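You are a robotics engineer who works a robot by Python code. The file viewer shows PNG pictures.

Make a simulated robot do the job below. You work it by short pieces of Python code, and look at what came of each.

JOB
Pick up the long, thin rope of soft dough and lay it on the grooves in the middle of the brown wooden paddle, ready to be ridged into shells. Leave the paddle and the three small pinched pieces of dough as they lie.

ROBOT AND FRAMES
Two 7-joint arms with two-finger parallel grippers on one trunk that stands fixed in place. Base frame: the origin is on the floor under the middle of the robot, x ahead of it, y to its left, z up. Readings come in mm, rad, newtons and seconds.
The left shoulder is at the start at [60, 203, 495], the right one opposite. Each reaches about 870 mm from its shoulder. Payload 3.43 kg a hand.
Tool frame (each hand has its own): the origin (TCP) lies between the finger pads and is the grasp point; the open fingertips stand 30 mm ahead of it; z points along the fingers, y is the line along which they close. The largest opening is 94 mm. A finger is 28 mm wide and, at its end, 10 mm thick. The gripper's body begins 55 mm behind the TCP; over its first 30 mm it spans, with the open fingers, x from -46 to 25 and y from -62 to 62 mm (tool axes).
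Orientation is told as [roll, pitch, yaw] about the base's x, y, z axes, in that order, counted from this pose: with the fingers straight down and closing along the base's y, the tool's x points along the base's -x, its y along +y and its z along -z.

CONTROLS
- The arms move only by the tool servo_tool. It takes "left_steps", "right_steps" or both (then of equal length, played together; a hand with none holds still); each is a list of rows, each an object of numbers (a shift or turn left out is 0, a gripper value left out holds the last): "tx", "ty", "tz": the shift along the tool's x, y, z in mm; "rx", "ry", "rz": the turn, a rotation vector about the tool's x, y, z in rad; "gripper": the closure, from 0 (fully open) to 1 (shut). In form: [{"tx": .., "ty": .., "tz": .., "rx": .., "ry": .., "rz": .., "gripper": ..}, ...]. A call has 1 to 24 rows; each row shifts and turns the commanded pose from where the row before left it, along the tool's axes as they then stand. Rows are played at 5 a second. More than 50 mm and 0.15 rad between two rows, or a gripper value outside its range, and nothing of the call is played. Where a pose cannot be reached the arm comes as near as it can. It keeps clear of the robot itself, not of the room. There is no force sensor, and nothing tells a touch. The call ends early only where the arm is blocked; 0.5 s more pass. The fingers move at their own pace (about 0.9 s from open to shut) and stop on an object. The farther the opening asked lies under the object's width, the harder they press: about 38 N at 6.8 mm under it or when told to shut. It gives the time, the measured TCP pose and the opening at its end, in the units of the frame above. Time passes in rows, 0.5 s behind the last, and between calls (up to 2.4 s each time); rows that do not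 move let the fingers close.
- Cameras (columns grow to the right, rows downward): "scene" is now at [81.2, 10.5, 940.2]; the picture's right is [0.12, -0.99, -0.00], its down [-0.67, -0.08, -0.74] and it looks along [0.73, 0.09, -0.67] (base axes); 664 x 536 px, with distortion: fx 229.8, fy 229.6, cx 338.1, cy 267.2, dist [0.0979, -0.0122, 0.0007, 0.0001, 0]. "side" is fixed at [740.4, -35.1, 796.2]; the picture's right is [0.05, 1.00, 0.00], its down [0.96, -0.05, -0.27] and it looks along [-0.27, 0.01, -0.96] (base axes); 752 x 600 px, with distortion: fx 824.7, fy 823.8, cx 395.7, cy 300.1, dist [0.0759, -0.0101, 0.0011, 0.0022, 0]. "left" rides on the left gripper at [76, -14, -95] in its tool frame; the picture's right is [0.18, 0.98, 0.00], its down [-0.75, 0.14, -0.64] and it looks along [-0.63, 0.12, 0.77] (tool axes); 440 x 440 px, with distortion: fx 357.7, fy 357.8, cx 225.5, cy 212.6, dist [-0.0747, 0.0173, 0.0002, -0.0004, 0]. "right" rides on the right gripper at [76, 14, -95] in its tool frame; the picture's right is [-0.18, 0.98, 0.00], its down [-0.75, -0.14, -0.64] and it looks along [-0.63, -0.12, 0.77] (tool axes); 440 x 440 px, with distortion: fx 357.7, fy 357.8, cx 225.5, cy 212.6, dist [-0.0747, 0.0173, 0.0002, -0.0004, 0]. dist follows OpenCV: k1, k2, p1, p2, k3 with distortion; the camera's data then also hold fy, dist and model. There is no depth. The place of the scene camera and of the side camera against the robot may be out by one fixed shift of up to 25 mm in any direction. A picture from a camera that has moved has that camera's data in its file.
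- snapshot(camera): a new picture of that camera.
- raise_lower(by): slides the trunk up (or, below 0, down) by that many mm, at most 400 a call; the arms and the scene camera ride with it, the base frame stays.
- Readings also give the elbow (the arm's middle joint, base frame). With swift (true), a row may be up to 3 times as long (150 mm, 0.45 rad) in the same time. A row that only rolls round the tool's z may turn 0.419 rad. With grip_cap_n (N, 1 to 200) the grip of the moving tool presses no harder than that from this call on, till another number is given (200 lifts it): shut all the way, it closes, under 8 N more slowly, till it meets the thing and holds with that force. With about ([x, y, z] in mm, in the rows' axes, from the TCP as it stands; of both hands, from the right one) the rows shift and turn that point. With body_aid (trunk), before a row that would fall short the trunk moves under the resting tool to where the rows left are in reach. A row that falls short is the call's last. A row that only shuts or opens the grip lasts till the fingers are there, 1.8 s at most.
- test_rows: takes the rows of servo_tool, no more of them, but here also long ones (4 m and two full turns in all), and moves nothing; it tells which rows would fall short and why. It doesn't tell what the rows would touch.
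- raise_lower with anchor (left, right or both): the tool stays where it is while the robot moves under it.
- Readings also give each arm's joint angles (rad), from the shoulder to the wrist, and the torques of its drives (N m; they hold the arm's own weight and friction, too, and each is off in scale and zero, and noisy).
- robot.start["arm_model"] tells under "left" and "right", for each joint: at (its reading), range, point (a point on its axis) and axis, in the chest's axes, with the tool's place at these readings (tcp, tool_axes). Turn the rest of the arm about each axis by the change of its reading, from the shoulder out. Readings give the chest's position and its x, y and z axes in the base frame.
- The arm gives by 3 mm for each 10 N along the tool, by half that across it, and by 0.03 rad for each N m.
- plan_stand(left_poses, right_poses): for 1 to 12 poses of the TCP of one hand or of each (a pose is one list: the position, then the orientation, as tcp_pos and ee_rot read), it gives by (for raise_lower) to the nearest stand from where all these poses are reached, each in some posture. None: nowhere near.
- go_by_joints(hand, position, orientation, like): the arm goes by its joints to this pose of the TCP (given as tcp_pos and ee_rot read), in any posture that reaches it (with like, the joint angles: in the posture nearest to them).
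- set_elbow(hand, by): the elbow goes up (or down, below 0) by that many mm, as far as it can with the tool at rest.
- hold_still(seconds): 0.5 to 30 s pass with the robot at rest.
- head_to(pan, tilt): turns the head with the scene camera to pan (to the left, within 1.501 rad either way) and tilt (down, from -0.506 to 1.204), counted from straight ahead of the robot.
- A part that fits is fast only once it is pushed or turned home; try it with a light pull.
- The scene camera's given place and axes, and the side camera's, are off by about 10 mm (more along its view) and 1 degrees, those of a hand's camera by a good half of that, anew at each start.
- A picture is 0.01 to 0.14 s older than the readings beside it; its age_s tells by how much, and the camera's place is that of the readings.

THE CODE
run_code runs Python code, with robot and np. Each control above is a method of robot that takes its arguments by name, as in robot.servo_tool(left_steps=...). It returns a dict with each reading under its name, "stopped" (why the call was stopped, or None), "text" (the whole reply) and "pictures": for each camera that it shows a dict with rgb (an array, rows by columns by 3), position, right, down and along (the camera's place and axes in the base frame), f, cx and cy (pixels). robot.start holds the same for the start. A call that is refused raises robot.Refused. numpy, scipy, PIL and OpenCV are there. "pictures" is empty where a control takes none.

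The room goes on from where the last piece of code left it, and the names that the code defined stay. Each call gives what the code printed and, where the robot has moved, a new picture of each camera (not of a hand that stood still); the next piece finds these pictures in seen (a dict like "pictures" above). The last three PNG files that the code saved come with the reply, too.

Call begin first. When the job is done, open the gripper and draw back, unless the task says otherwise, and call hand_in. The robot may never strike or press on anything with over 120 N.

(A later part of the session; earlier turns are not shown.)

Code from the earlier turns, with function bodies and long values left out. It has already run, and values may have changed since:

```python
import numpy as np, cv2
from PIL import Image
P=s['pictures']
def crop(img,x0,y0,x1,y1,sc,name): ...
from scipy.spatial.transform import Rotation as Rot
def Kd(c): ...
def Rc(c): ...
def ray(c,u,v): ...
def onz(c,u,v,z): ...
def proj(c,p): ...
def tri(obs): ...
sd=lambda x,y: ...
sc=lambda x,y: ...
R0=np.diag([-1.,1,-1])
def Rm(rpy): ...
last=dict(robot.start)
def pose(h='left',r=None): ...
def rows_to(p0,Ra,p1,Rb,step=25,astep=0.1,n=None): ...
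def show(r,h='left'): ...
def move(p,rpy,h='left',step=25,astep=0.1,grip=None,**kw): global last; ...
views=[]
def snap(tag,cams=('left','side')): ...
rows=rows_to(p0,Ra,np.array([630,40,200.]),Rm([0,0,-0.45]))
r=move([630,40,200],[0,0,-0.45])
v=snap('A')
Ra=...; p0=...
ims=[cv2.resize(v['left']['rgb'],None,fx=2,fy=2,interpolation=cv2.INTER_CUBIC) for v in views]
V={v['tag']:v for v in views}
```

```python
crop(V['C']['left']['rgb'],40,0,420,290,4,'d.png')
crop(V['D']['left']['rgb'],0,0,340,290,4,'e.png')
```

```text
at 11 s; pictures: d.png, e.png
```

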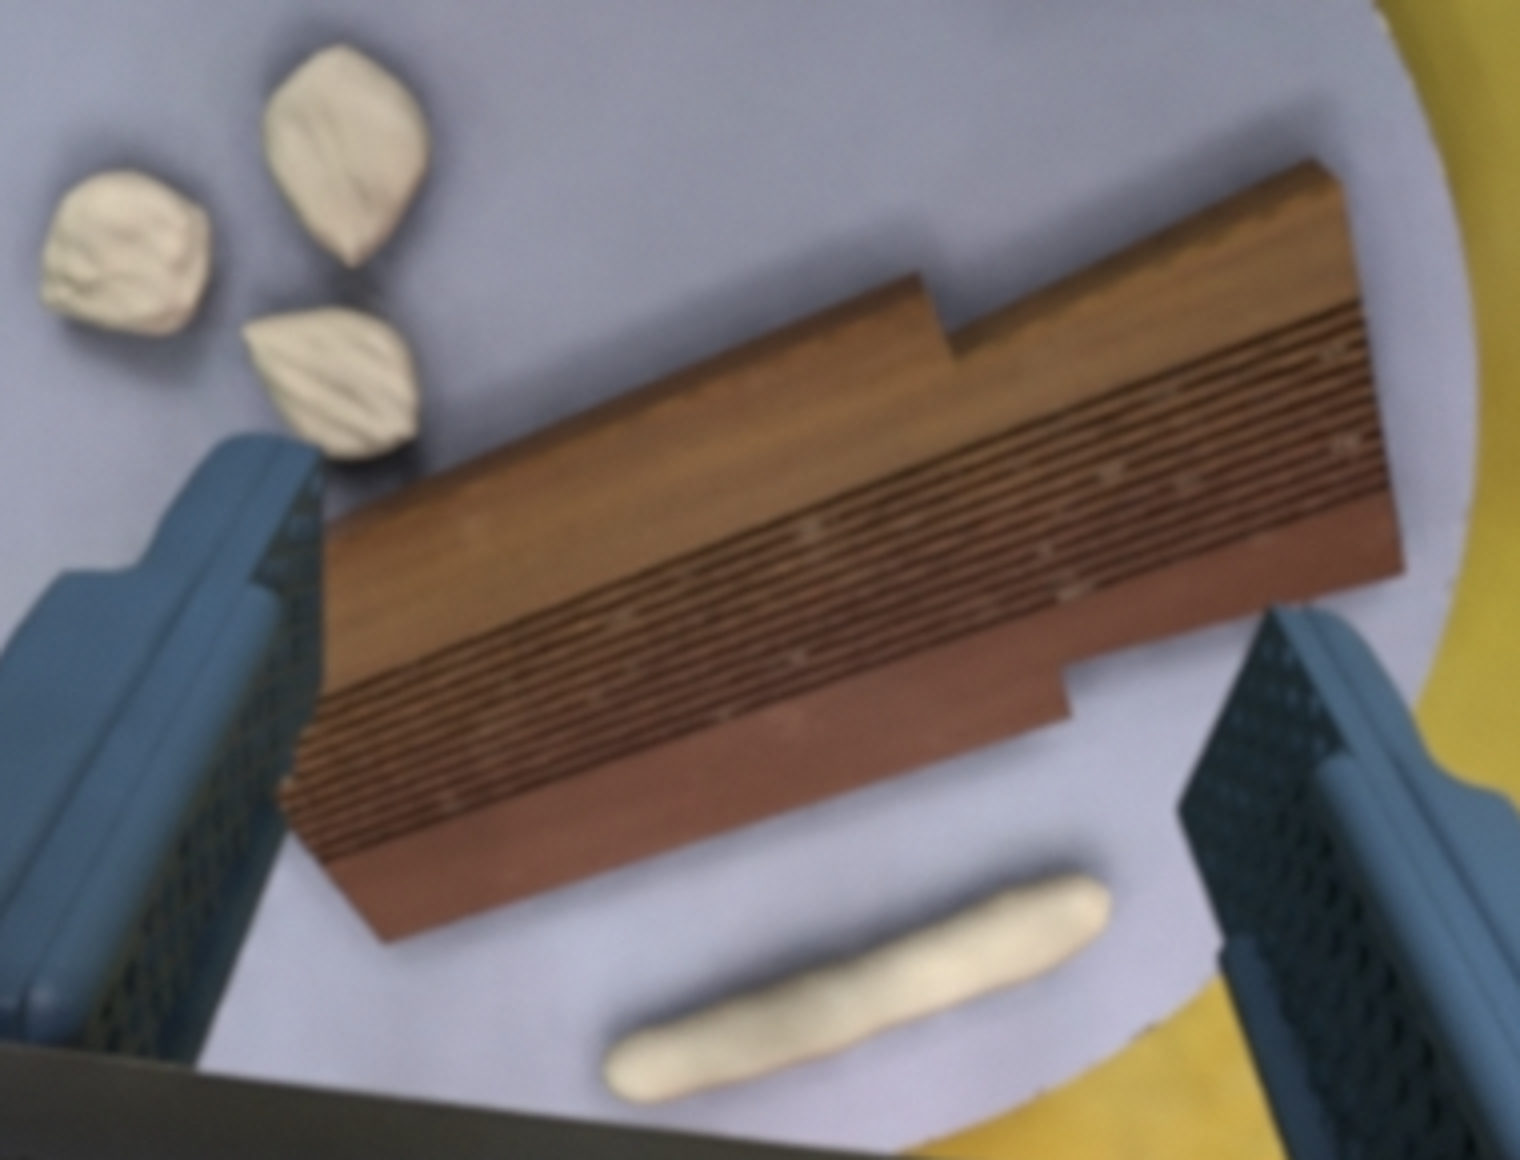

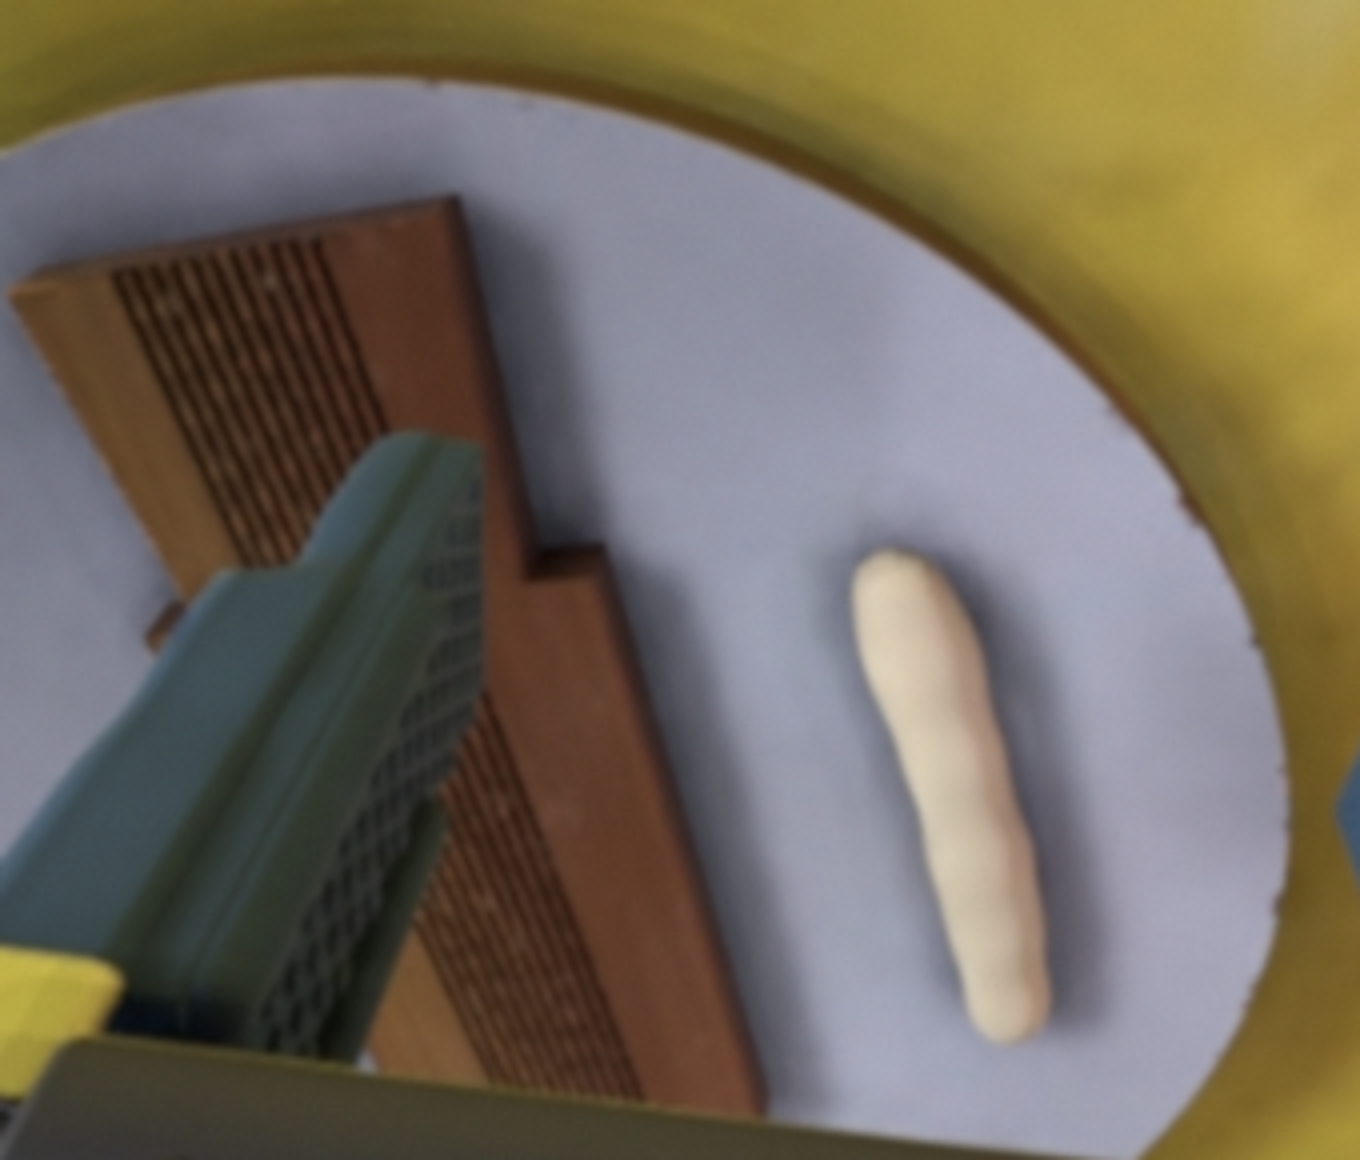

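```python
from scipy.optimize import least_squares
off={'A':(0,0),'B':(80,0),'E':(80,0),'C':(40,0),'D':(0,0),'S':(220,310)}
O={
'FL':dict(A=(623,926),B=(449,1035),E=(446,1068),C=(386,943),S=(492,1022)),
'FR':dict(B=(161,896),E=(98,995),S=(203,820)),
'NL':dict(A=(880,88),B=(1011,399),E=(789,302),C=(1406,571),D=(445,212),S=(942,268)),
'NR':dict(E=(264,124),C=(1342,186),D=(10,293),S=(712,120)),
'SL':dict(A=(802,408),B=(822,643),E=(668,636),C=(1071,716),D=(594,575),S=(832,488)),
'SLi':dict(A=(752,386),B=(788,613),E=(607,615),C=(1062,667),D=(523,583),S=(800,457)),
'SRi':dict(A=(443,280),B=(545,450),E=(234,511),C=(958,362),S=(595,322)),
'NLb':dict(E=(781,253),D=(458,197)),'NRb':dict(E=(282,86),C=(1313,158)),
'SLb':dict(E=(667,585),D=(603,545),A=(806,385)),'SRb':dict(A=(401,241),B=(497,399),C=(918,271),E=(176,447)),
's1':dict(A=(500,457),B=(532,611),E=(310,677),C=(808,528),S=(582,468)),
's2':dict(A=(718,52),B=(880,335),E=(574,263),C=(1347,443),D=(270,281),S=(836,228)),
's3':dict(A=(610,238),B=(777,434),E=(432,467),C=(1111,471),S=(771,299)),
'rn':dict(A=(1010,535),B=(950,782),E=(908,745),C=(1080,905),D=(892,588),S=(980,648)),
'rf':dict(A=(882,897),B=(697,1050),E=(728,1040),C=(640,1072),D=(1008,1005),S=(775,1068)),
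'gfR':dict(B=(256,942),E=(207,1016),S=(290,880)),'gfL':dict(B=(374,997),E=(350,1045),S=(404,960),A=(530,900),C=(325,863)),
'gnR':dict(B=(811,232),E=(410,168),S=(772,157),C=(1360,298),D=(113,273)),'gnL':dict(B=(945,345),E=(657,255),S=(880,232),D=(316,238)),
}
def px(t,xy): return np.array([off[t][0]+(xy[0]+.5)/4-.5,off[t][1]+(xy[1]+.5)/4-.5])
def adj(c,x):
    R=Rc(c);d=dict(c); d['position']=np.array(c['position'],float)+R@x[:3]; R2=R@Rot.from_rotvec(x[3:6]).as_matrix()
    d['right'],d['down'],d['along']=R2.T; return d
names=list(O)
cams0={t:V[t]['left'] for t in 'ABCDE'}; cams0['S']=P['side']
X0=np.array([tri([(cams0[t],*px(t,xy)) for t,xy in O[n].items() if t!='S'])[0] for n in names])
fing=[((1,-1),(120,111.4)),((1,1),(357.2,151.2)),((-1,1),(334.2,201.7))]
def res(x,wf=1):
    cams={t:adj(cams0[t],x[:6]) for t in 'ABCDE'}; cams['S']=adj(cams0['S'],x[6:12])
    X=x[13:].reshape(-1,3); r=[]
    for n,p in zip(names,X):
        for t,xy in O[n].items(): r+=list((proj(cams[t],p)[0]-px(t,xy))/(2 if n in('rn','rf') else 0.8))
    r+=list(x[:3]/4)+list(x[3:6]/0.01)+list(x[6:9]/18)+list(x[9:12]/0.017)
    for (a,b),uv in fing:
        for t in 'A':
            p=V[t]['pos']+Rm(V[t]['rot'])@np.array([a*x[12],b*47,30]); r+=list(wf*(proj(cams[t],p)[0]-uv)/3)
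    r.append((x[12]-12)/4)
    return np.array(r)
for wf in (0,1):
    sol=least_squares(res,np.r_[np.zeros(12),12,X0.ravel()],args=(wf,),loss='soft_l1')
    x=sol.x; print('wf',wf,'hand',x[:6].round(3),'side',x[6:12].round(3),'w',x[12].round(1),'rms',np.sqrt(np.mean(sol.fun**2)).round(2),(res(x,1)[-7:]*3).round(1))
    X=dict(zip(names,x[13:].reshape(-1,3)))
    for n,p0 in zip(names,X0): print(n,X[n].round(1),p0)
```

```text
wf 0 hand [ 5.0600e-01  8.2750e+00 -1.2996e+01  1.0000e-02 -1.9000e-02  1.5000e-02] side [  4.503  -2.328 -10.709   0.014   0.014   0.012] w 12.0 rms 1.79 [  5.9  -4.  -17.4 -10.6 -11.9 -17.5   0. ]
FL [752.5 -70.1  61.6] [753.7 -63.4  52.6]
FR [ 706.6 -130.3   61. ] [ 706.7 -120.9   55.5]
NL [597.2  41.6  61. ] [599.8  42.4  51.2]
NR [558.1  -8.4  62.2] [562.7  -8.4  52.3]
SL [645.2  12.2  61.4] [647.4  14.7  51.7]
SLi [637.9   4.9  62.4] [640.4   7.2  52.8]
SRi [603.9 -39.1  63.1] [607.1 -36.5  53.9]
NLb [597.3  41.3  49.1] [602.4  40.5  37.4]
NRb [557.7  -9.2  51.8] [560.7  -9.   44.6]
SLb [645.7  11.7  48.9] [650.1  13.3  38.8]
SRb [598.4 -48.1  51.6] [602.  -45.3  42.8]
s1 [636.8 -43.9  62.2] [639.3 -40.4  53.3]
s2 [585.1  18.1  61.2] [588.4  18.9  51.4]
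s3 [604.3  -8.2  65.1] [606.7  -4.6  55.8]
rn [681.8  42.4  57.9] [682.   45.   49.6]
rf [765.9  -9.6  56.2] [765.3  -3.7  48.4]
gfR [ 720.5 -111.7   61. ] [ 719.4 -102.5   55.7]
gfL [738.8 -87.3  61.5] [740.4 -80.3  52.7]
gnR [568.    4.6  62.1] [571.6   5.1  52.2]
gnL [586.8  28.2  61.6] [590.6  28.7  51.7]
wf 1 hand [-1.440e-01  4.275e+00 -9.423e+00  2.000e-03 -1.800e-02  8.000e-03] side [ 4.862 -1.665 -3.566  0.012  0.011  0.008] w 11.8 rms 1.91 [  5.   -0.2 -13.2  -4.8  -8.4 -12.2  -0.2]
FL [752.5 -70.   59.4] [753.7 -63.4  52.6]
FR [ 707.2 -130.1   59. ] [ 706.7 -120.9   55.5]
NL [597.4  40.2  57.4] [599.8  42.4  51.2]
NR [558.8  -9.8  58.7] [562.7  -8.4  52.3]
SL [645.4  11.3  58.1] [647.4  14.7  51.7]
SLi [638.2   3.9  59.1] [640.4   7.2  52.8]
SRi [604.6 -40.1  59.9] [607.1 -36.5  53.9]
NLb [597.5  39.9  45.7] [602.4  40.5  37.4]
NRb [558.7 -10.7  48.2] [560.7  -9.   44.6]
SLb [646.   10.7  45.6] [650.1  13.3  38.8]
SRb [599.2 -49.1  48.5] [602.  -45.3  42.8]
s1 [637.3 -44.7  59.2] [639.3 -40.4  53.3]
s2 [585.6  16.8  57.6] [588.4  18.9  51.4]
s3 [605.2  -9.6  61.1] [606.7  -4.6  55.8]
rn [681.7  41.5  54.7] [682.   45.   49.6]
rf [765.6  -9.8  53.7] [765.3  -3.7  48.4]
gfR [ 720.9 -111.6   58.9] [ 719.4 -102.5   55.7]
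gfL [739.  -87.2  59.3] [740.4 -80.3  52.7]
gnR [568.5   3.2  58.4] [571.6   5.1  52.2]
gnL [587.1  26.8  58.1] [590.6  28.7  51.7]
at 11 s; pictures: none, as the robot has not moved
```

```python
for t in 'ABCDE':
    v=V[t];R=Rm(v['rot']);c=v['left']
    print(t,(R.T@(c['position']-v['pos'])).round(1),(R.T@c['along']).round(4),(R.T@c['right']).round(4),c['age_s'])
cams={t:adj(cams0[t],x[:6]) for t in 'ABCDE'}; cams['S']=adj(cams0['S'],x[6:12])
for t in 'ABCDES':
    print(t,{n:tuple((proj(cams[t],X[n])[0]-px(t,O[n][t])).round(1).tolist()) for n in names if t in O[n]})
r=robot.hold_still(seconds=0.5); show(r); print(r['text'])
r=robot.snapshot(camera='left'); print(r['text'],r['pictures']['left']['position'])
```

```text
A [ 76.  -14.9 -97.2] [-0.6303  0.1192  0.7673] [ 1.853e-01  9.827e-01 -3.000e-04] 0.018
B [ 75.  -15.4 -95.6] [-0.6305  0.1198  0.7668] [ 1.864e-01  9.825e-01 -3.000e-04] 0.028
C [ 75.4 -15.4 -96.4] [-0.6305  0.1169  0.7672] [1.832e-01 9.830e-01 6.000e-04] 0.029
D [ 76.9 -13.8 -97.1] [-0.6297  0.1192  0.7676] [ 0.1842  0.9829 -0.0015] 0.027
E [ 75.2 -13.4 -96. ] [-0.6306  0.1176  0.7671] [0.186  0.9826 0.0023] 0.017
A {'FL': (0.4, -0.8), 'NL': (0.7, -1.6), 'SL': (1.0, -0.3), 'SLi': (0.4, -0.8), 'SRi': (0.6, -1.5), 'SLb': (0.6, -0.1), 'SRb': (0.6, -0.4), 's1': (1.3, -1.5), 's2': (0.2, -0.7), 's3': (-0.1, -2.9), 'rn': (1.2, -0.9), 'rf': (0.9, -0.5), 'gfL': (1.0, -1.0)}
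B {'FL': (-0.2, 0.8), 'FR': (-0.2, 0.9), 'NL': (0.5, 0.3), 'SL': (0.4, 0.2), 'SLi': (0.1, 0.3), 'SRi': (0.3, 0.7), 'SRb': (-0.2, -0.1), 's1': (-0.7, 1.1), 's2': (0.9, -0.2), 's3': (-13.5, 5.4), 'rn': (0.6, 0.1), 'rf': (0.1, 1.0), 'gfR': (-0.6, 0.3), 'gfL': (-1.0, 0.5), 'gnR': (-0.4, -0.1), 'gnL': (-0.4, -0.4)}
C {'FL': (0.1, 0.1), 'NL': (-1.6, 0.4), 'NR': (-0.4, -0.4), 'SL': (-0.5, -0.2), 'SLi': (-0.1, 0.3), 'SRi': (-0.3, 0.4), 'NRb': (-0.0, 0.2), 'SRb': (-0.1, 0.3), 's1': (0.2, 0.1), 's2': (-0.6, -0.6), 's3': (3.9, 0.4), 'rn': (-1.1, 0.6), 'rf': (-0.6, -1.3), 'gfL': (-0.2, -0.2), 'gnR': (0.1, -0.3)}
D {'NL': (-2.3, 2.5), 'NR': (-0.5, 0.7), 'SL': (-1.6, 1.2), 'SLi': (-0.4, 0.2), 'NLb': (-0.1, 0.7), 'SLb': (-0.2, 0.6), 's2': (0.1, 1.5), 'rn': (-0.8, 1.2), 'rf': (-0.3, 0.7), 'gnR': (-0.1, 0.5), 'gnL': (0.1, 1.1)}
E {'FL': (-0.0, -0.0), 'FR': (0.1, -0.6), 'NL': (0.0, -1.0), 'NR': (1.9, -0.1), 'SL': (0.2, -0.4), 'SLi': (0.0, -0.3), 'SRi': (-0.8, -0.2), 'NLb': (0.3, -0.4), 'NRb': (-0.1, -0.1), 'SLb': (-0.1, -0.3), 'SRb': (-0.4, 0.1), 's1': (-0.3, 0.0), 's2': (0.2, 0.3), 's3': (0.3, -0.4), 'rn': (-0.2, -0.9), 'rf': (-0.0, 0.0), 'gfR': (0.3, -0.2), 'gfL': (-0.4, 0.2), 'gnR': (0.7, -0.0), 'gnL': (0.5, -0.1)}
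S {'FL': (-0.3, -0.1), 'FR': (0.0, -0.2), 'NL': (0.3, 0.7), 'NR': (0.3, -0.3), 'SL': (0.2, 0.3), 'SLi': (-0.5, 0.3), 'SRi': (-0.4, -0.1), 's1': (-0.3, 0.0), 's2': (0.2, -0.5), 's3': (-10.8, 4.0), 'rn': (0.4, 0.0), 'rf': (0.6, -0.2), 'gfR': (0.2, -0.1), 'gfL': (0.8, 0.0), 'gnR': (0.1, -0.2), 'gnL': (0.3, -0.7)}
t 11.0 stopped None [598.2, 18.9, 129.7] [-0.004, -0.192, -0.491] open 94.0 q [-0.339, 1.316, -0.229, 1.384, -0.188, 0.36, -0.058] tau [-4.35, -17.59, 1.2, -5.34, -0.01, -0.07, 0.14]
t: 11.0
left_tcp_pos: [598.2, 18.9, 129.7]
left_ee_rot: [-0.004, -0.192, -0.491]
left_opening: 94.0
left_joint angles: [-0.339, 1.316, -0.229, 1.384, -0.188, 0.36, -0.058]
left_joint torques: [-4.35, -17.59, 1.2, -5.34, -0.01, -0.07, 0.14]
left_elbow: [385.3, 123.0, 579.0]
right_tcp_pos: [452.1, -200.2, 277.5]
right_ee_rot: [0.001, -0.003, -0.001]
right_opening: 93.9
right_joint angles: [-0.41, 0.682, -0.503, 2.103, -0.106, 0.424, 0.103]
right_joint torques: [-5.36, -11.95, 0.74, -3.3, 0.05, 0.05, -0.06]
right_elbow: [286.9, -213.0, 756.2]
trunk travel left (down, up): [-50.0, 200.0]
chest position: [-0.6, -1.9, 495.3]
chest axes: [[1.0, 0.0, 0.0009], [0.0, 1.0, 0.0029], [-0.0009, -0.0029, 1.0]]
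head pan, tilt: [0.115, 0.74]
taken [510.4  51.4 208.9]
at 11 s; pictures: scene, side
```

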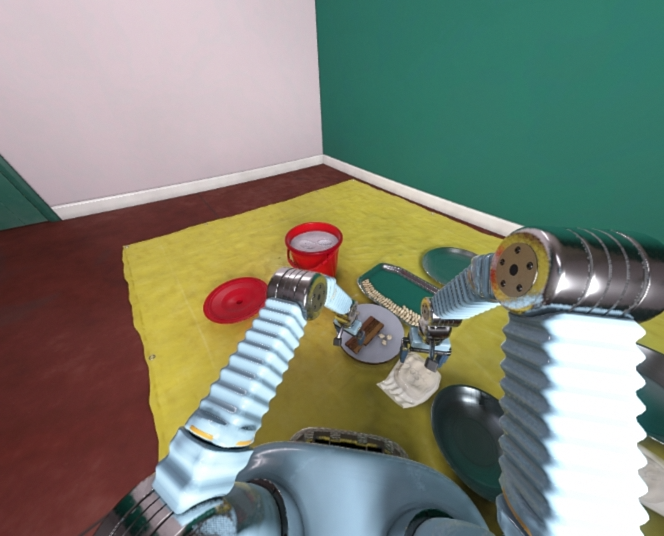

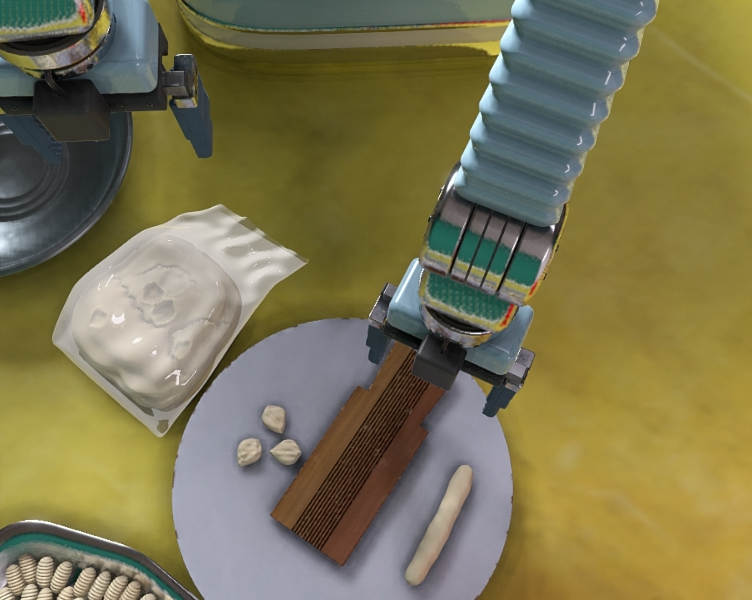

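```python
del O['s3']; names=list(O)
for g,tag in[(0.5,'g50'),(0.8,'g80')]:
    last=robot.servo_tool(left_steps=[{'gripper':g},{},{}]); show(last); snap(tag)
V={v['tag']:v for v in views}
ims=[cv2.resize(V[t]['left']['rgb'][80:310,60:420],None,fx=4,fy=4,interpolation=cv2.INTER_CUBIC) for t in('E','g50','g80')]
for i,n in zip(ims,'abc'): Image.fromarray(i).save(n+'.png')
```

```text
t 12.2 stopped None [598.0, 18.6, 129.9] [-0.003, -0.192, -0.493] open 46.5 q [-0.34, 1.316, -0.23, 1.384, -0.188, 0.36, -0.056] tau [-4.79, -18.08, 0.94, -5.19, 0.01, -0.19, 0.15]
t 13.4 stopped None [597.8, 18.9, 130.6] [-0.001, -0.196, -0.491] open 18.6 q [-0.342, 1.316, -0.232, 1.386, -0.188, 0.358, -0.054] tau [-4.62, -17.77, 1.25, -4.91, -0.01, -0.17, 0.14]
at 13 s; pictures: scene, left, side, a.png, b.png, c.png
```

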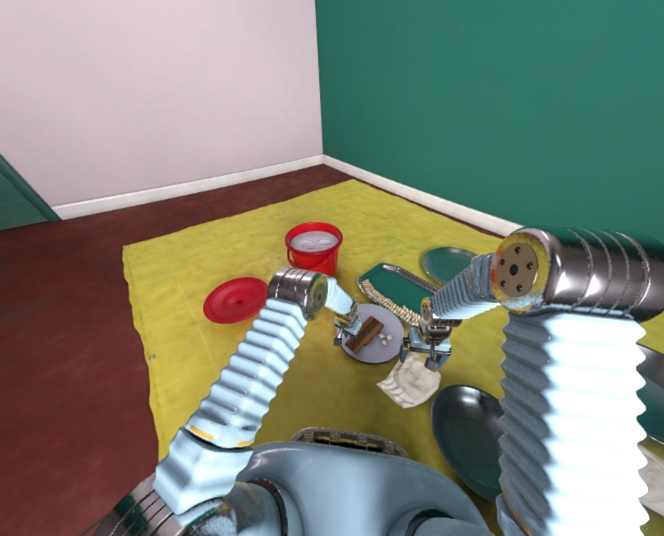

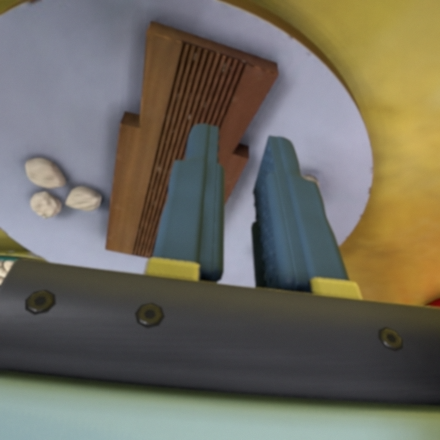

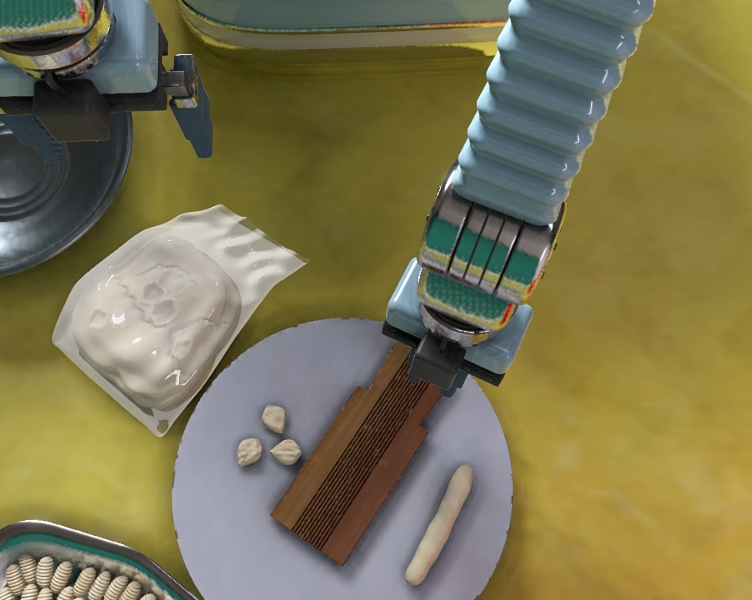

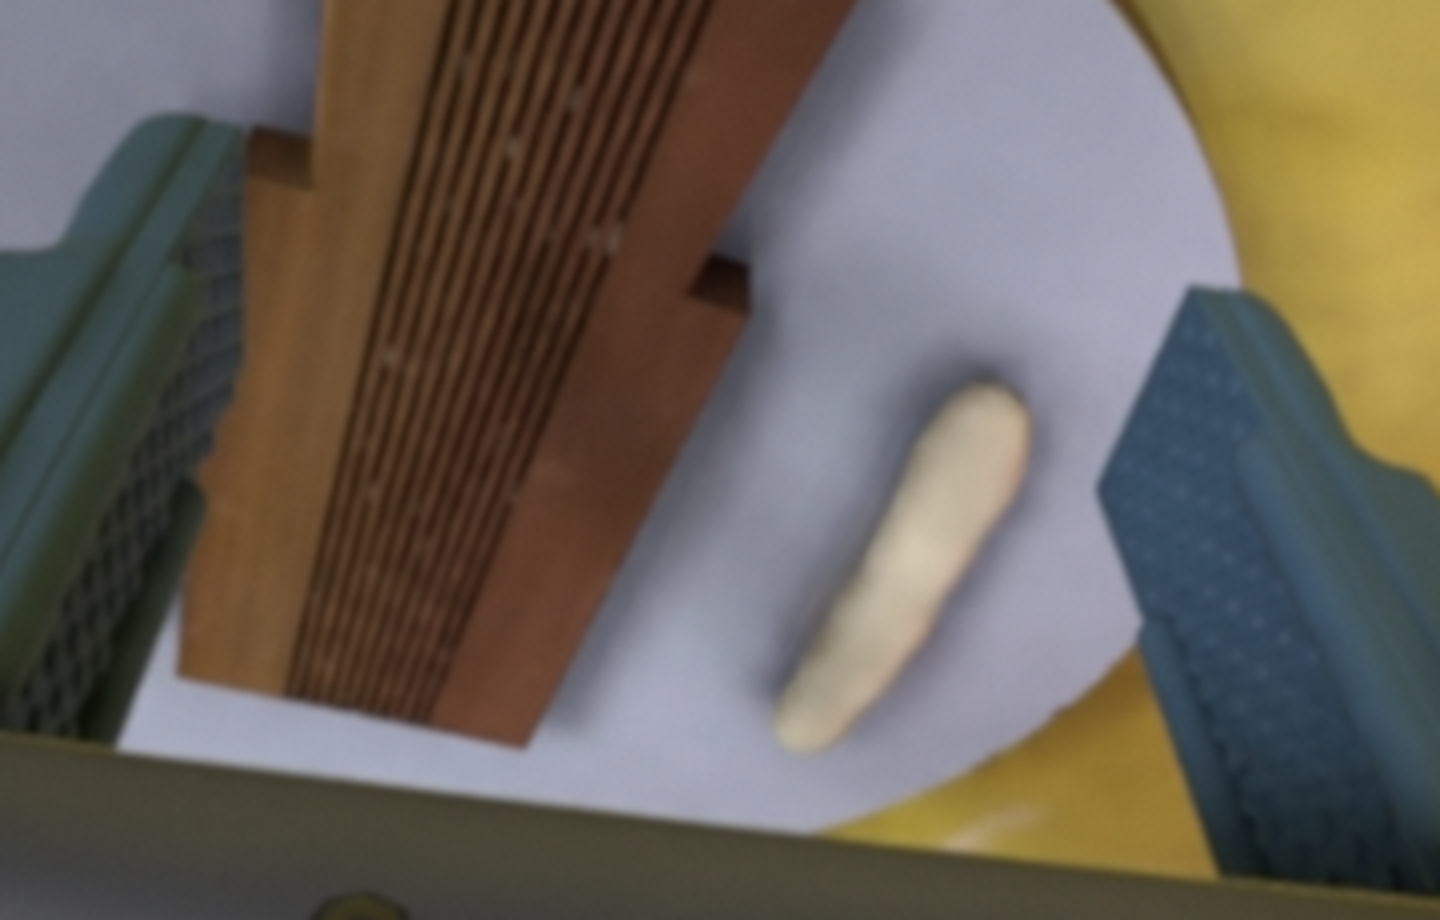

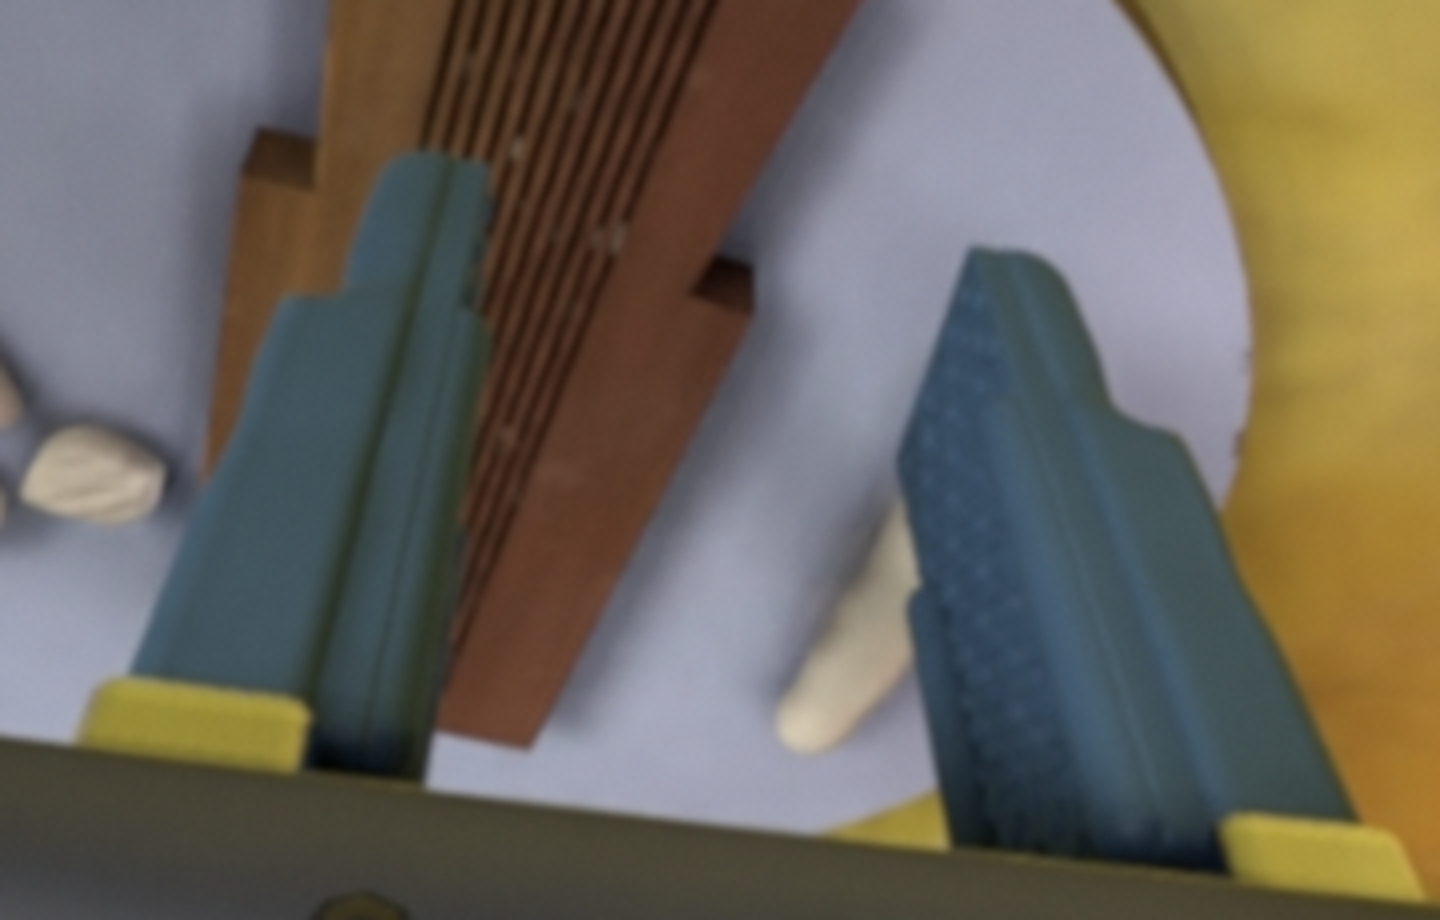

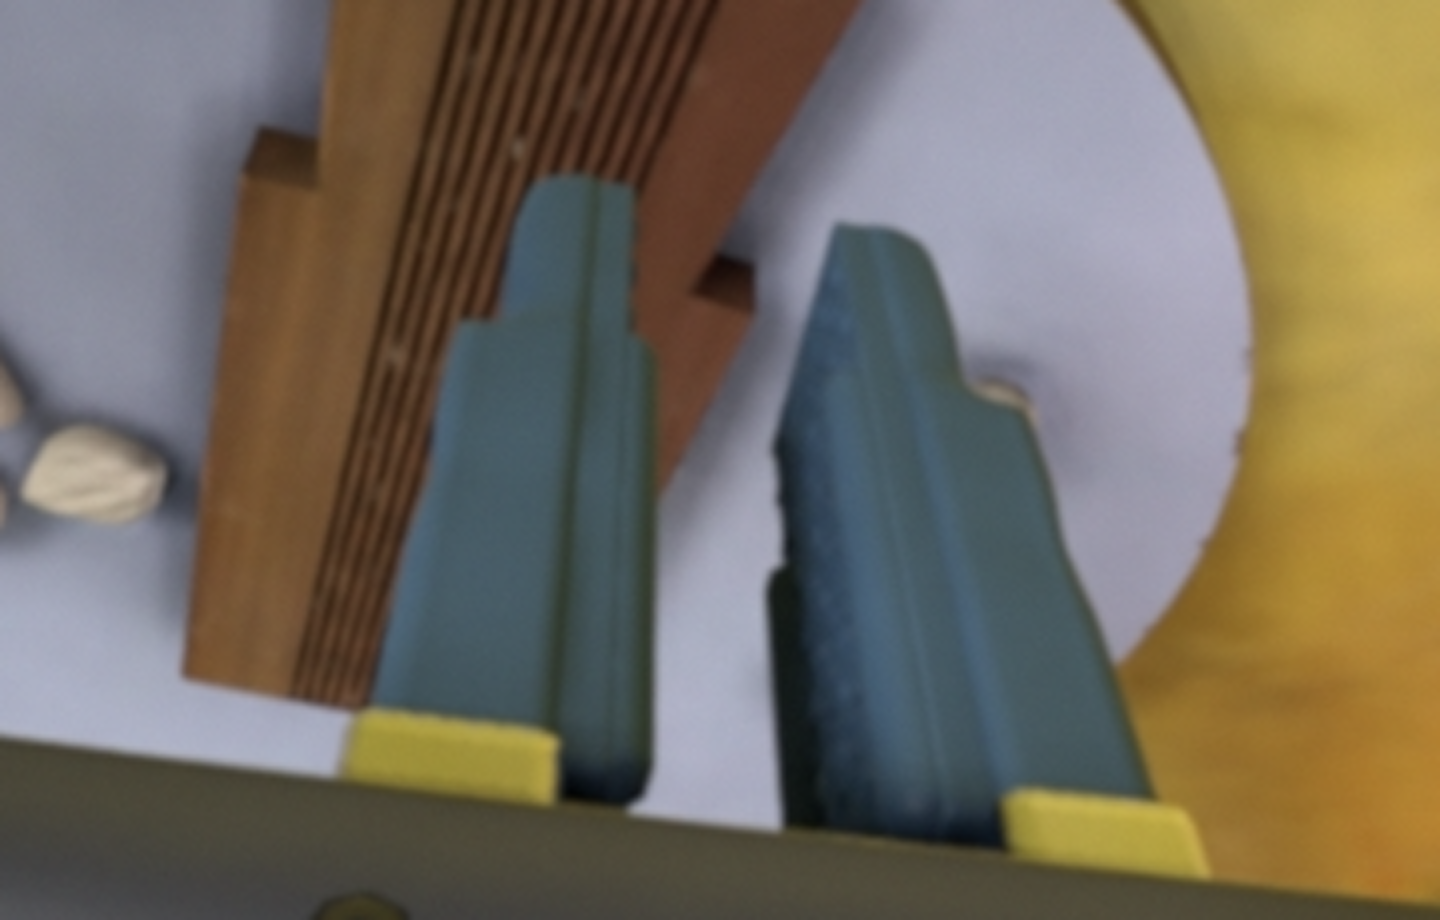

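```python
FO=[(94,(242,127),(1190,286),(1098,488)),(46.5,(490,163),(972,247),(897,460)),(18.6,(634,185),(836,223),(775,442))]
# nominal camera in tool frame
Rs=[Rm(V[t]['rot']).T@Rc(V[t]['left']) for t in 'ABCDE']
Rct=Rot.from_matrix(np.array(Rs)).mean().as_matrix()
ct=dict(V['A']['left']); ct['position']=np.array([76,-14,-95.]); ct['right'],ct['down'],ct['along']=Rct.T
def camfromtool(pos,rot):
    R=Rm(rot);d=dict(ct);d['position']=np.array(pos)+R@ct['position'];d['right'],d['down'],d['along']=(R@Rct).T;return d
def fit(tags,use='cam',wf=1,verbose=True):
    nv=len(tags)
    c0={t:(V[t]['left'] if use=='cam' else camfromtool(V[t]['pos'],V[t]['rot'])) for t in tags}
    def unpack(x):
        cams={t:adj(adj(c0[t],x[:6]),x[15+6*i:21+6*i]) for i,t in enumerate(tags)}; cams['S']=adj(P['side'],x[6:12])
        return cams,x[15+6*nv:].reshape(-1,3)
    def res(x):
        cams,X=unpack(x);r=[]
        for t in cams:
            idx=[i for i,n in enumerate(names) if t in O[n]]
            if not idx: continue
            uv=proj(cams[t],X[idx])
            for i,q in zip(idx,uv): r+=list((q-px(t,O[names[i]][t]))/(1.5 if names[i] in('rn','rf') else 0.5))
        r+=list(x[:3]/[4,4,7])+list(x[3:6]/0.01)+list(x[6:9]/18)+list(x[9:12]/0.017)
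        r+=list((x[15:15+6*nv].reshape(-1,6)/[.7,.7,.7,.002,.002,.002]).ravel())
        c=adj(ct,x[:6])
        for op,*uvs in FO:
            pts=np.array([[x[12],-op/2-x[14],x[13]],[x[12],op/2+x[14],x[13]],[-x[12],op/2+x[14],x[13]]])
            r+=list((wf*(proj(c,pts)-(np.array(uvs)/4-0.375+[60,80]))/0.7).ravel())
        r+=[(x[12]-12)/4,(x[13]-30)/1,x[14]/1]
        return np.array(r)
    X0=np.array([tri([(c0[t],*px(t,xy)) for t,xy in O[n].items() if t in c0])[0] for n in names])
    sol=least_squares(res,np.r_[np.zeros(12),12,30,0,np.zeros(6*nv),X0.ravel()],loss='soft_l1',x_scale='jac')
    x=sol.x;cams,X=unpack(x);X=dict(zip(names,X))
    np.set_printoptions(suppress=True,precision=3,linewidth=200)
    print(use,wf,'hand',x[:6],'side',x[6:12],'finger',x[12:15],'cost',round(sol.cost,1))
    print(x[15:15+6*nv].reshape(-1,6)); print('fing res',(sol.fun[-21:-3]*.7).round(1))
    print({n:X[n].round(1).tolist() for n in X})
    return x,cams,X
for use,wf in(('cam',0),('cam',1),('tool',1)): x,cams,X=fit('ABCDE',use,wf)
```

```text
cam 0 hand [-2.645  1.865 -3.415  0.001 -0.009 -0.001] side [ 5.053  1.871  4.497  0.013  0.008 -0.006] finger [12. 30. -0.] cost 38.3
[[ 0.176 -0.712  0.089  0.001  0.002 -0.   ]
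 [-0.077  0.605 -0.57  -0.001 -0.001 -0.   ]
 [-0.243  0.118  0.077 -0.    -0.001 -0.   ]
 [-0.375  0.232  0.295 -0.    -0.    -0.   ]
 [ 0.483 -0.259 -0.024  0.001 -0.     0.001]]
fing res [ 0.  0. -0.  0. -0. -0. -0.  0. -0.  0. -0. -0. -0.  0. -0.  0. -0. -0.]
{'FL': [753.9, -68.9, 55.2], 'FR': [709.8, -129.4, 55.1], 'NL': [598.4, 38.3, 53.8], 'NR': [561.0, -12.0, 55.1], 'SL': [646.3, 10.2, 54.5], 'SLi': [639.2, 2.8, 55.6], 'SRi': [606.8, -41.1, 55.8], 'NLb': [598.5, 37.7, 42.7], 'NRb': [561.0, -12.7, 44.2], 'SLb': [646.3, 9.9, 43.1], 'SRb': [601.6, -50.1, 44.4], 's1': [639.2, -45.3, 55.1], 's2': [587.0, 14.9, 54.0], 'rn': [681.6, 40.5, 51.4], 'rf': [765.6, -9.2, 50.0], 'gfR': [723.1, -110.8, 55.0], 'gfL': [740.7, -86.1, 55.2], 'gnR': [570.4, 1.1, 55.0], 'gnL': [588.3, 24.8, 55.1]}
cam 1 hand [-3.803  1.184 -2.649  0.002 -0.008  0.001] side [ 4.023  2.436  5.135  0.013  0.009 -0.005] finger [13.518 29.935  0.885] cost 41.3
[[ 0.16  -0.523  0.177  0.001  0.002 -0.   ]
 [-0.045  0.575 -0.59  -0.001 -0.    -0.   ]
 [-0.038 -0.122 -0.097  0.    -0.    -0.   ]
 [-0.236  0.629  0.483 -0.001 -0.    -0.   ]
 [ 0.711 -0.313 -0.047  0.001 -0.     0.001]]
fing res [ 0.  -0.7  0.5  0.  -0.4  0.5  0.1  0.3 -0.1 -0.1 -0.2 -0.3 -0.2  0.8  0.1 -0.  -0.1 -0.4]
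{'FL': [753.8, -69.7, 53.6], 'FR': [709.5, -130.1, 53.3], 'NL': [598.3, 37.8, 52.7], 'NR': [560.8, -12.5, 53.8], 'SL': [646.1, 9.6, 53.2], 'SLi': [639.0, 2.2, 54.3], 'SRi': [606.5, -41.7, 54.4], 'NLb': [598.3, 37.2, 41.6], 'NRb': [560.7, -13.1, 42.9], 'SLb': [646.1, 9.3, 41.9], 'SRb': [601.4, -50.7, 42.9], 's1': [639.0, -45.9, 53.7], 's2': [586.8, 14.4, 52.8], 'rn': [681.5, 39.9, 50.2], 'rf': [765.5, -9.9, 48.6], 'gfR': [722.9, -111.5, 53.3], 'gfL': [740.5, -86.9, 53.6], 'gnR': [570.2, 0.6, 53.7], 'gnL': [588.1, 24.3, 53.9]}
tool 1 hand [-3.047  1.145 -2.851  0.002 -0.013  0.002] side [ 4.571  0.823  9.531  0.012  0.009 -0.001] finger [13.571 30.034  0.891] cost 40.8
[[-0.061 -0.699 -0.192  0.001  0.001 -0.001]
 [-0.263  0.52   0.024 -0.001 -0.    -0.001]
 [-0.219  0.017 -0.037  0.    -0.001  0.001]
 [-0.239  0.035 -0.006 -0.    -0.     0.   ]
 [ 1.02  -0.062  0.103  0.     0.     0.   ]]
fing res [ 0.2 -0.4  0.5 -0.2 -0.2  0.5  0.1  0.5 -0.2 -0.2 -0.1 -0.2 -0.3  0.8  0.  -0.1  0.  -0.3]
{'FL': [751.7, -69.5, 53.5], 'FR': [707.5, -129.6, 53.3], 'NL': [597.4, 38.1, 52.3], 'NR': [559.9, -12.0, 53.4], 'SL': [645.0, 9.8, 52.8], 'SLi': [637.8, 2.5, 54.0], 'SRi': [605.4, -41.1, 54.1], 'NLb': [597.4, 37.5, 41.4], 'NRb': [559.9, -12.6, 42.5], 'SLb': [644.9, 9.6, 41.7], 'SRb': [600.2, -50.1, 42.6], 's1': [637.7, -45.4, 53.5], 's2': [586.0, 14.8, 52.4], 'rn': [680.2, 39.8, 49.8], 'rf': [763.6, -10.1, 48.3], 'gfR': [720.9, -111.1, 53.2], 'gfL': [738.5, -86.5, 53.5], 'gnR': [569.4, 1.1, 53.3], 'gnL': [587.3, 24.7, 53.5]}
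at 13 s; pictures: none, as the robot has not moved
```

```python
x,cams,X=fit('ABCDE','cam',1); xh=x[:6].copy(); xs=x[6:12].copy(); SC=cams['S']
def ropemask(img,seed):
    im=img.astype(int); m=((im[...,0]-im[...,2]>12)&(im[...,1]>115)&(im[...,2]>95)).astype(np.uint8)
    n,lab=cv2.connectedComponents(m); return lab==lab[seed[1],seed[0]]
def trace(img,seed,z):
    m=ropemask(img,seed); vv,uu=np.nonzero(m)
    pts=np.array([onz(SC,u,v,z) for u,v in zip(uu,vv)])[:,:2]
    c=pts.mean(0); w,E=np.linalg.eigh(np.cov((pts-c).T)); d=E[:,1]*np.sign(E[0,1]); n=np.array([-d[1],d[0]])
    s=(pts-c)@d;t=(pts-c)@n
    print('centre',c.round(1),'yaw',round(np.arctan2(d[1],d[0]),3),'s',s.min().round(1),s.max().round(1))
    for a in np.arange(-50,51,10):
        k=abs(s-a)<3
        if k.any(): print(a,round(t[k].mean(),1),round(t[k].max()-t[k].min(),1),end=' | ')
    print(); return c,d,pts
rc,rd,_=trace(P['side']['rgb'],(440,525),49.5)
last=robot.raise_lower(by=-50,anchor='left'); print(last['text'])
for pit in(-0.25,-0.3,-0.35,-0.4):
    p0,Ra=pose()
    rows=rows_to(p0,Ra,np.array([719,17.5,125.]),Rm([0,pit,-0.535]))+rows_to(np.array([719,17.5,125.]),Rm([0,pit,-0.535]),np.array([719,17.5,74.]),Rm([0,pit,-0.535]))
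    print(pit,robot.test_rows(left_steps=rows)['text'])
```

```text
cam 1 hand [-3.803  1.184 -2.649  0.002 -0.008  0.001] side [ 4.023  2.436  5.135  0.013  0.009 -0.005] finger [13.518 29.935  0.885] cost 41.3
[[ 0.16  -0.523  0.177  0.001  0.002 -0.   ]
 [-0.045  0.575 -0.59  -0.001 -0.    -0.   ]
 [-0.038 -0.122 -0.097  0.    -0.    -0.   ]
 [-0.236  0.629  0.483 -0.001 -0.    -0.   ]
 [ 0.711 -0.313 -0.047  0.001 -0.     0.001]]
fing res [ 0.  -0.7  0.5  0.  -0.4  0.5  0.1  0.3 -0.1 -0.1 -0.2 -0.3 -0.2  0.8  0.1 -0.  -0.1 -0.4]
{'FL': [753.8, -69.7, 53.6], 'FR': [709.5, -130.1, 53.3], 'NL': [598.3, 37.8, 52.7], 'NR': [560.8, -12.5, 53.8], 'SL': [646.1, 9.6, 53.2], 'SLi': [639.0, 2.2, 54.3], 'SRi': [606.5, -41.7, 54.4], 'NLb': [598.3, 37.2, 41.6], 'NRb': [560.7, -13.1, 42.9], 'SLb': [646.1, 9.3, 41.9], 'SRb': [601.4, -50.7, 42.9], 's1': [639.0, -45.9, 53.7], 's2': [586.8, 14.4, 52.8], 'rn': [681.5, 39.9, 50.2], 'rf': [765.5, -9.9, 48.6], 'gfR': [722.9, -111.5, 53.3], 'gfL': [740.5, -86.9, 53.6], 'gnR': [570.2, 0.6, 53.7], 'gnL': [588.1, 24.3, 53.9]}
centre [725.4  15.4] yaw -0.543 s -56.1 53.1
-50 -1.4 13.9 | -40 -0.5 18.4 | -30 0.0 18.0 | -20 0.3 16.8 | -10 0.7 16.4 | 0 0.7 17.8 | 10 0.6 18.1 | 20 0.4 18.0 | 30 -0.2 16.8 | 40 -0.6 16.0 | 50 -1.2 14.5 | 
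t: 14.9
left_tcp_pos: [597.8, 18.7, 130.9]
left_ee_rot: [-0.001, -0.196, -0.491]
left_opening: 18.6
left_joint angles: [-0.379, 1.204, -0.236, 1.454, -0.178, 0.408, -0.058]
left_joint torques: [-4.14, -16.92, 1.39, -5.94, 0.03, -0.15, 0.16]
left_elbow: [373.6, 123.3, 569.2]
right_tcp_pos: [452.4, -200.9, 225.7]
right_ee_rot: [0.001, -0.003, -0.001]
right_opening: 93.9
right_joint angles: [-0.412, 0.686, -0.504, 2.103, -0.098, 0.421, 0.096]
right_joint torques: [-4.66, -11.18, 0.57, -2.46, 0.02, -0.06, -0.12]
right_elbow: [291.1, -211.6, 706.7]
trunk travel left (down, up): [0.0, 250.0]
chest position: [-1.2, -0.7, 446.8]
chest axes: [[1.0, 0.0, 0.001], [0.0, 1.0, 0.0029], [-0.001, -0.0029, 1.0]]
head pan, tilt: [0.115, 0.74]
-0.25 every row is in reach
-0.3 every row is in reach
-0.35 every row is in reach
-0.4 every row is in reach
at 15 s; pictures: scene, right, side
```

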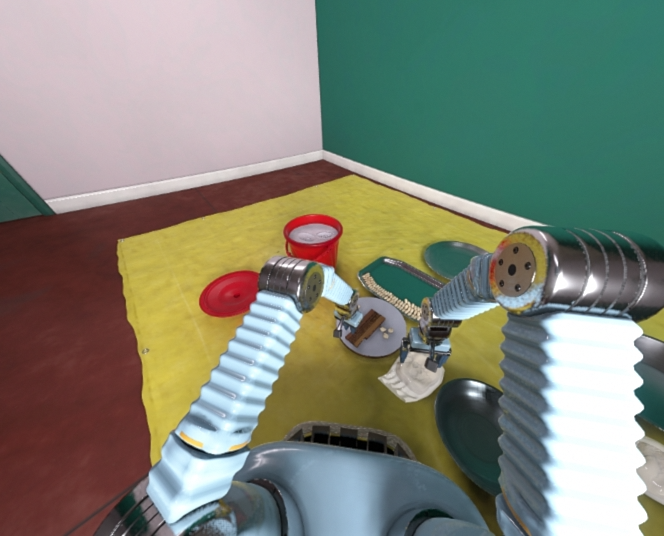

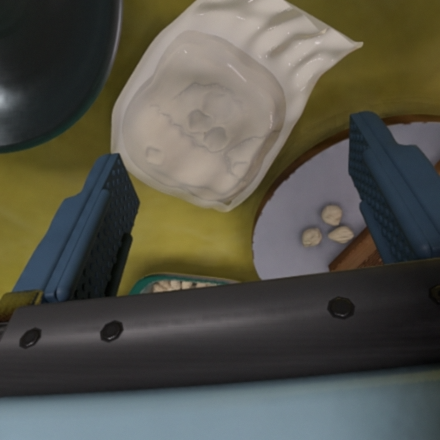

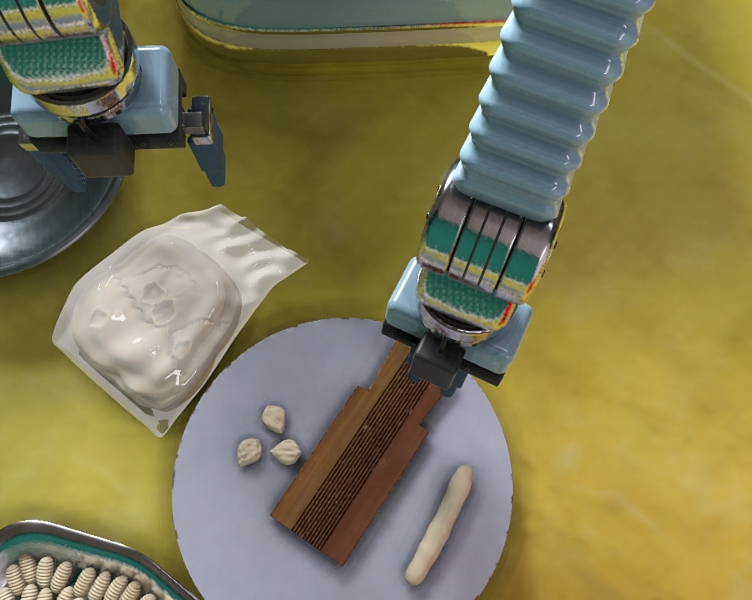

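```python
RG=[0,-0.3,-0.543]
move([719.6,19.6,125],RG,grip=0.5,step=20)
move([719.6,19.6,102],RG,step=10)
v=snap('F')
def overlay(v,pts,name,sc=3):
    c=adj(v['left'],xh); im=cv2.resize(v['left']['rgb'],None,fx=sc,fy=sc,interpolation=cv2.INTER_CUBIC)
    for q in proj(c,np.array(pts,float)):
        cv2.circle(im,(int((q[0]+.5)*sc),int((q[1]+.5)*sc)),3,(255,0,0),-1)
    Image.fromarray(im[:320*sc]).save(name)
overlay(v,[X[n] for n in X]+[[*(rc+rd*s),49.5] for s in(-30,-15,0,15,30)],'a.png')
```

```text
t 16.6 stopped None [719.7, 21.0, 124.4] [0.002, -0.3, -0.55] open 46.3 q [-0.201, 1.471, -0.115, 0.778, -0.185, 0.684, -0.26] tau [-5.32, -20.09, 1.59, -7.1, 0.01, -0.32, 0.16]
t 17.6 stopped None [718.0, 20.3, 102.5] [0.003, -0.3, -0.539] open 46.3 q [-0.19, 1.532, -0.117, 0.719, -0.185, 0.677, -0.253] tau [-5.55, -20.35, 0.98, -6.92, 0.01, -0.43, 0.19]
at 18 s; pictures: scene, left, side, a.png
```

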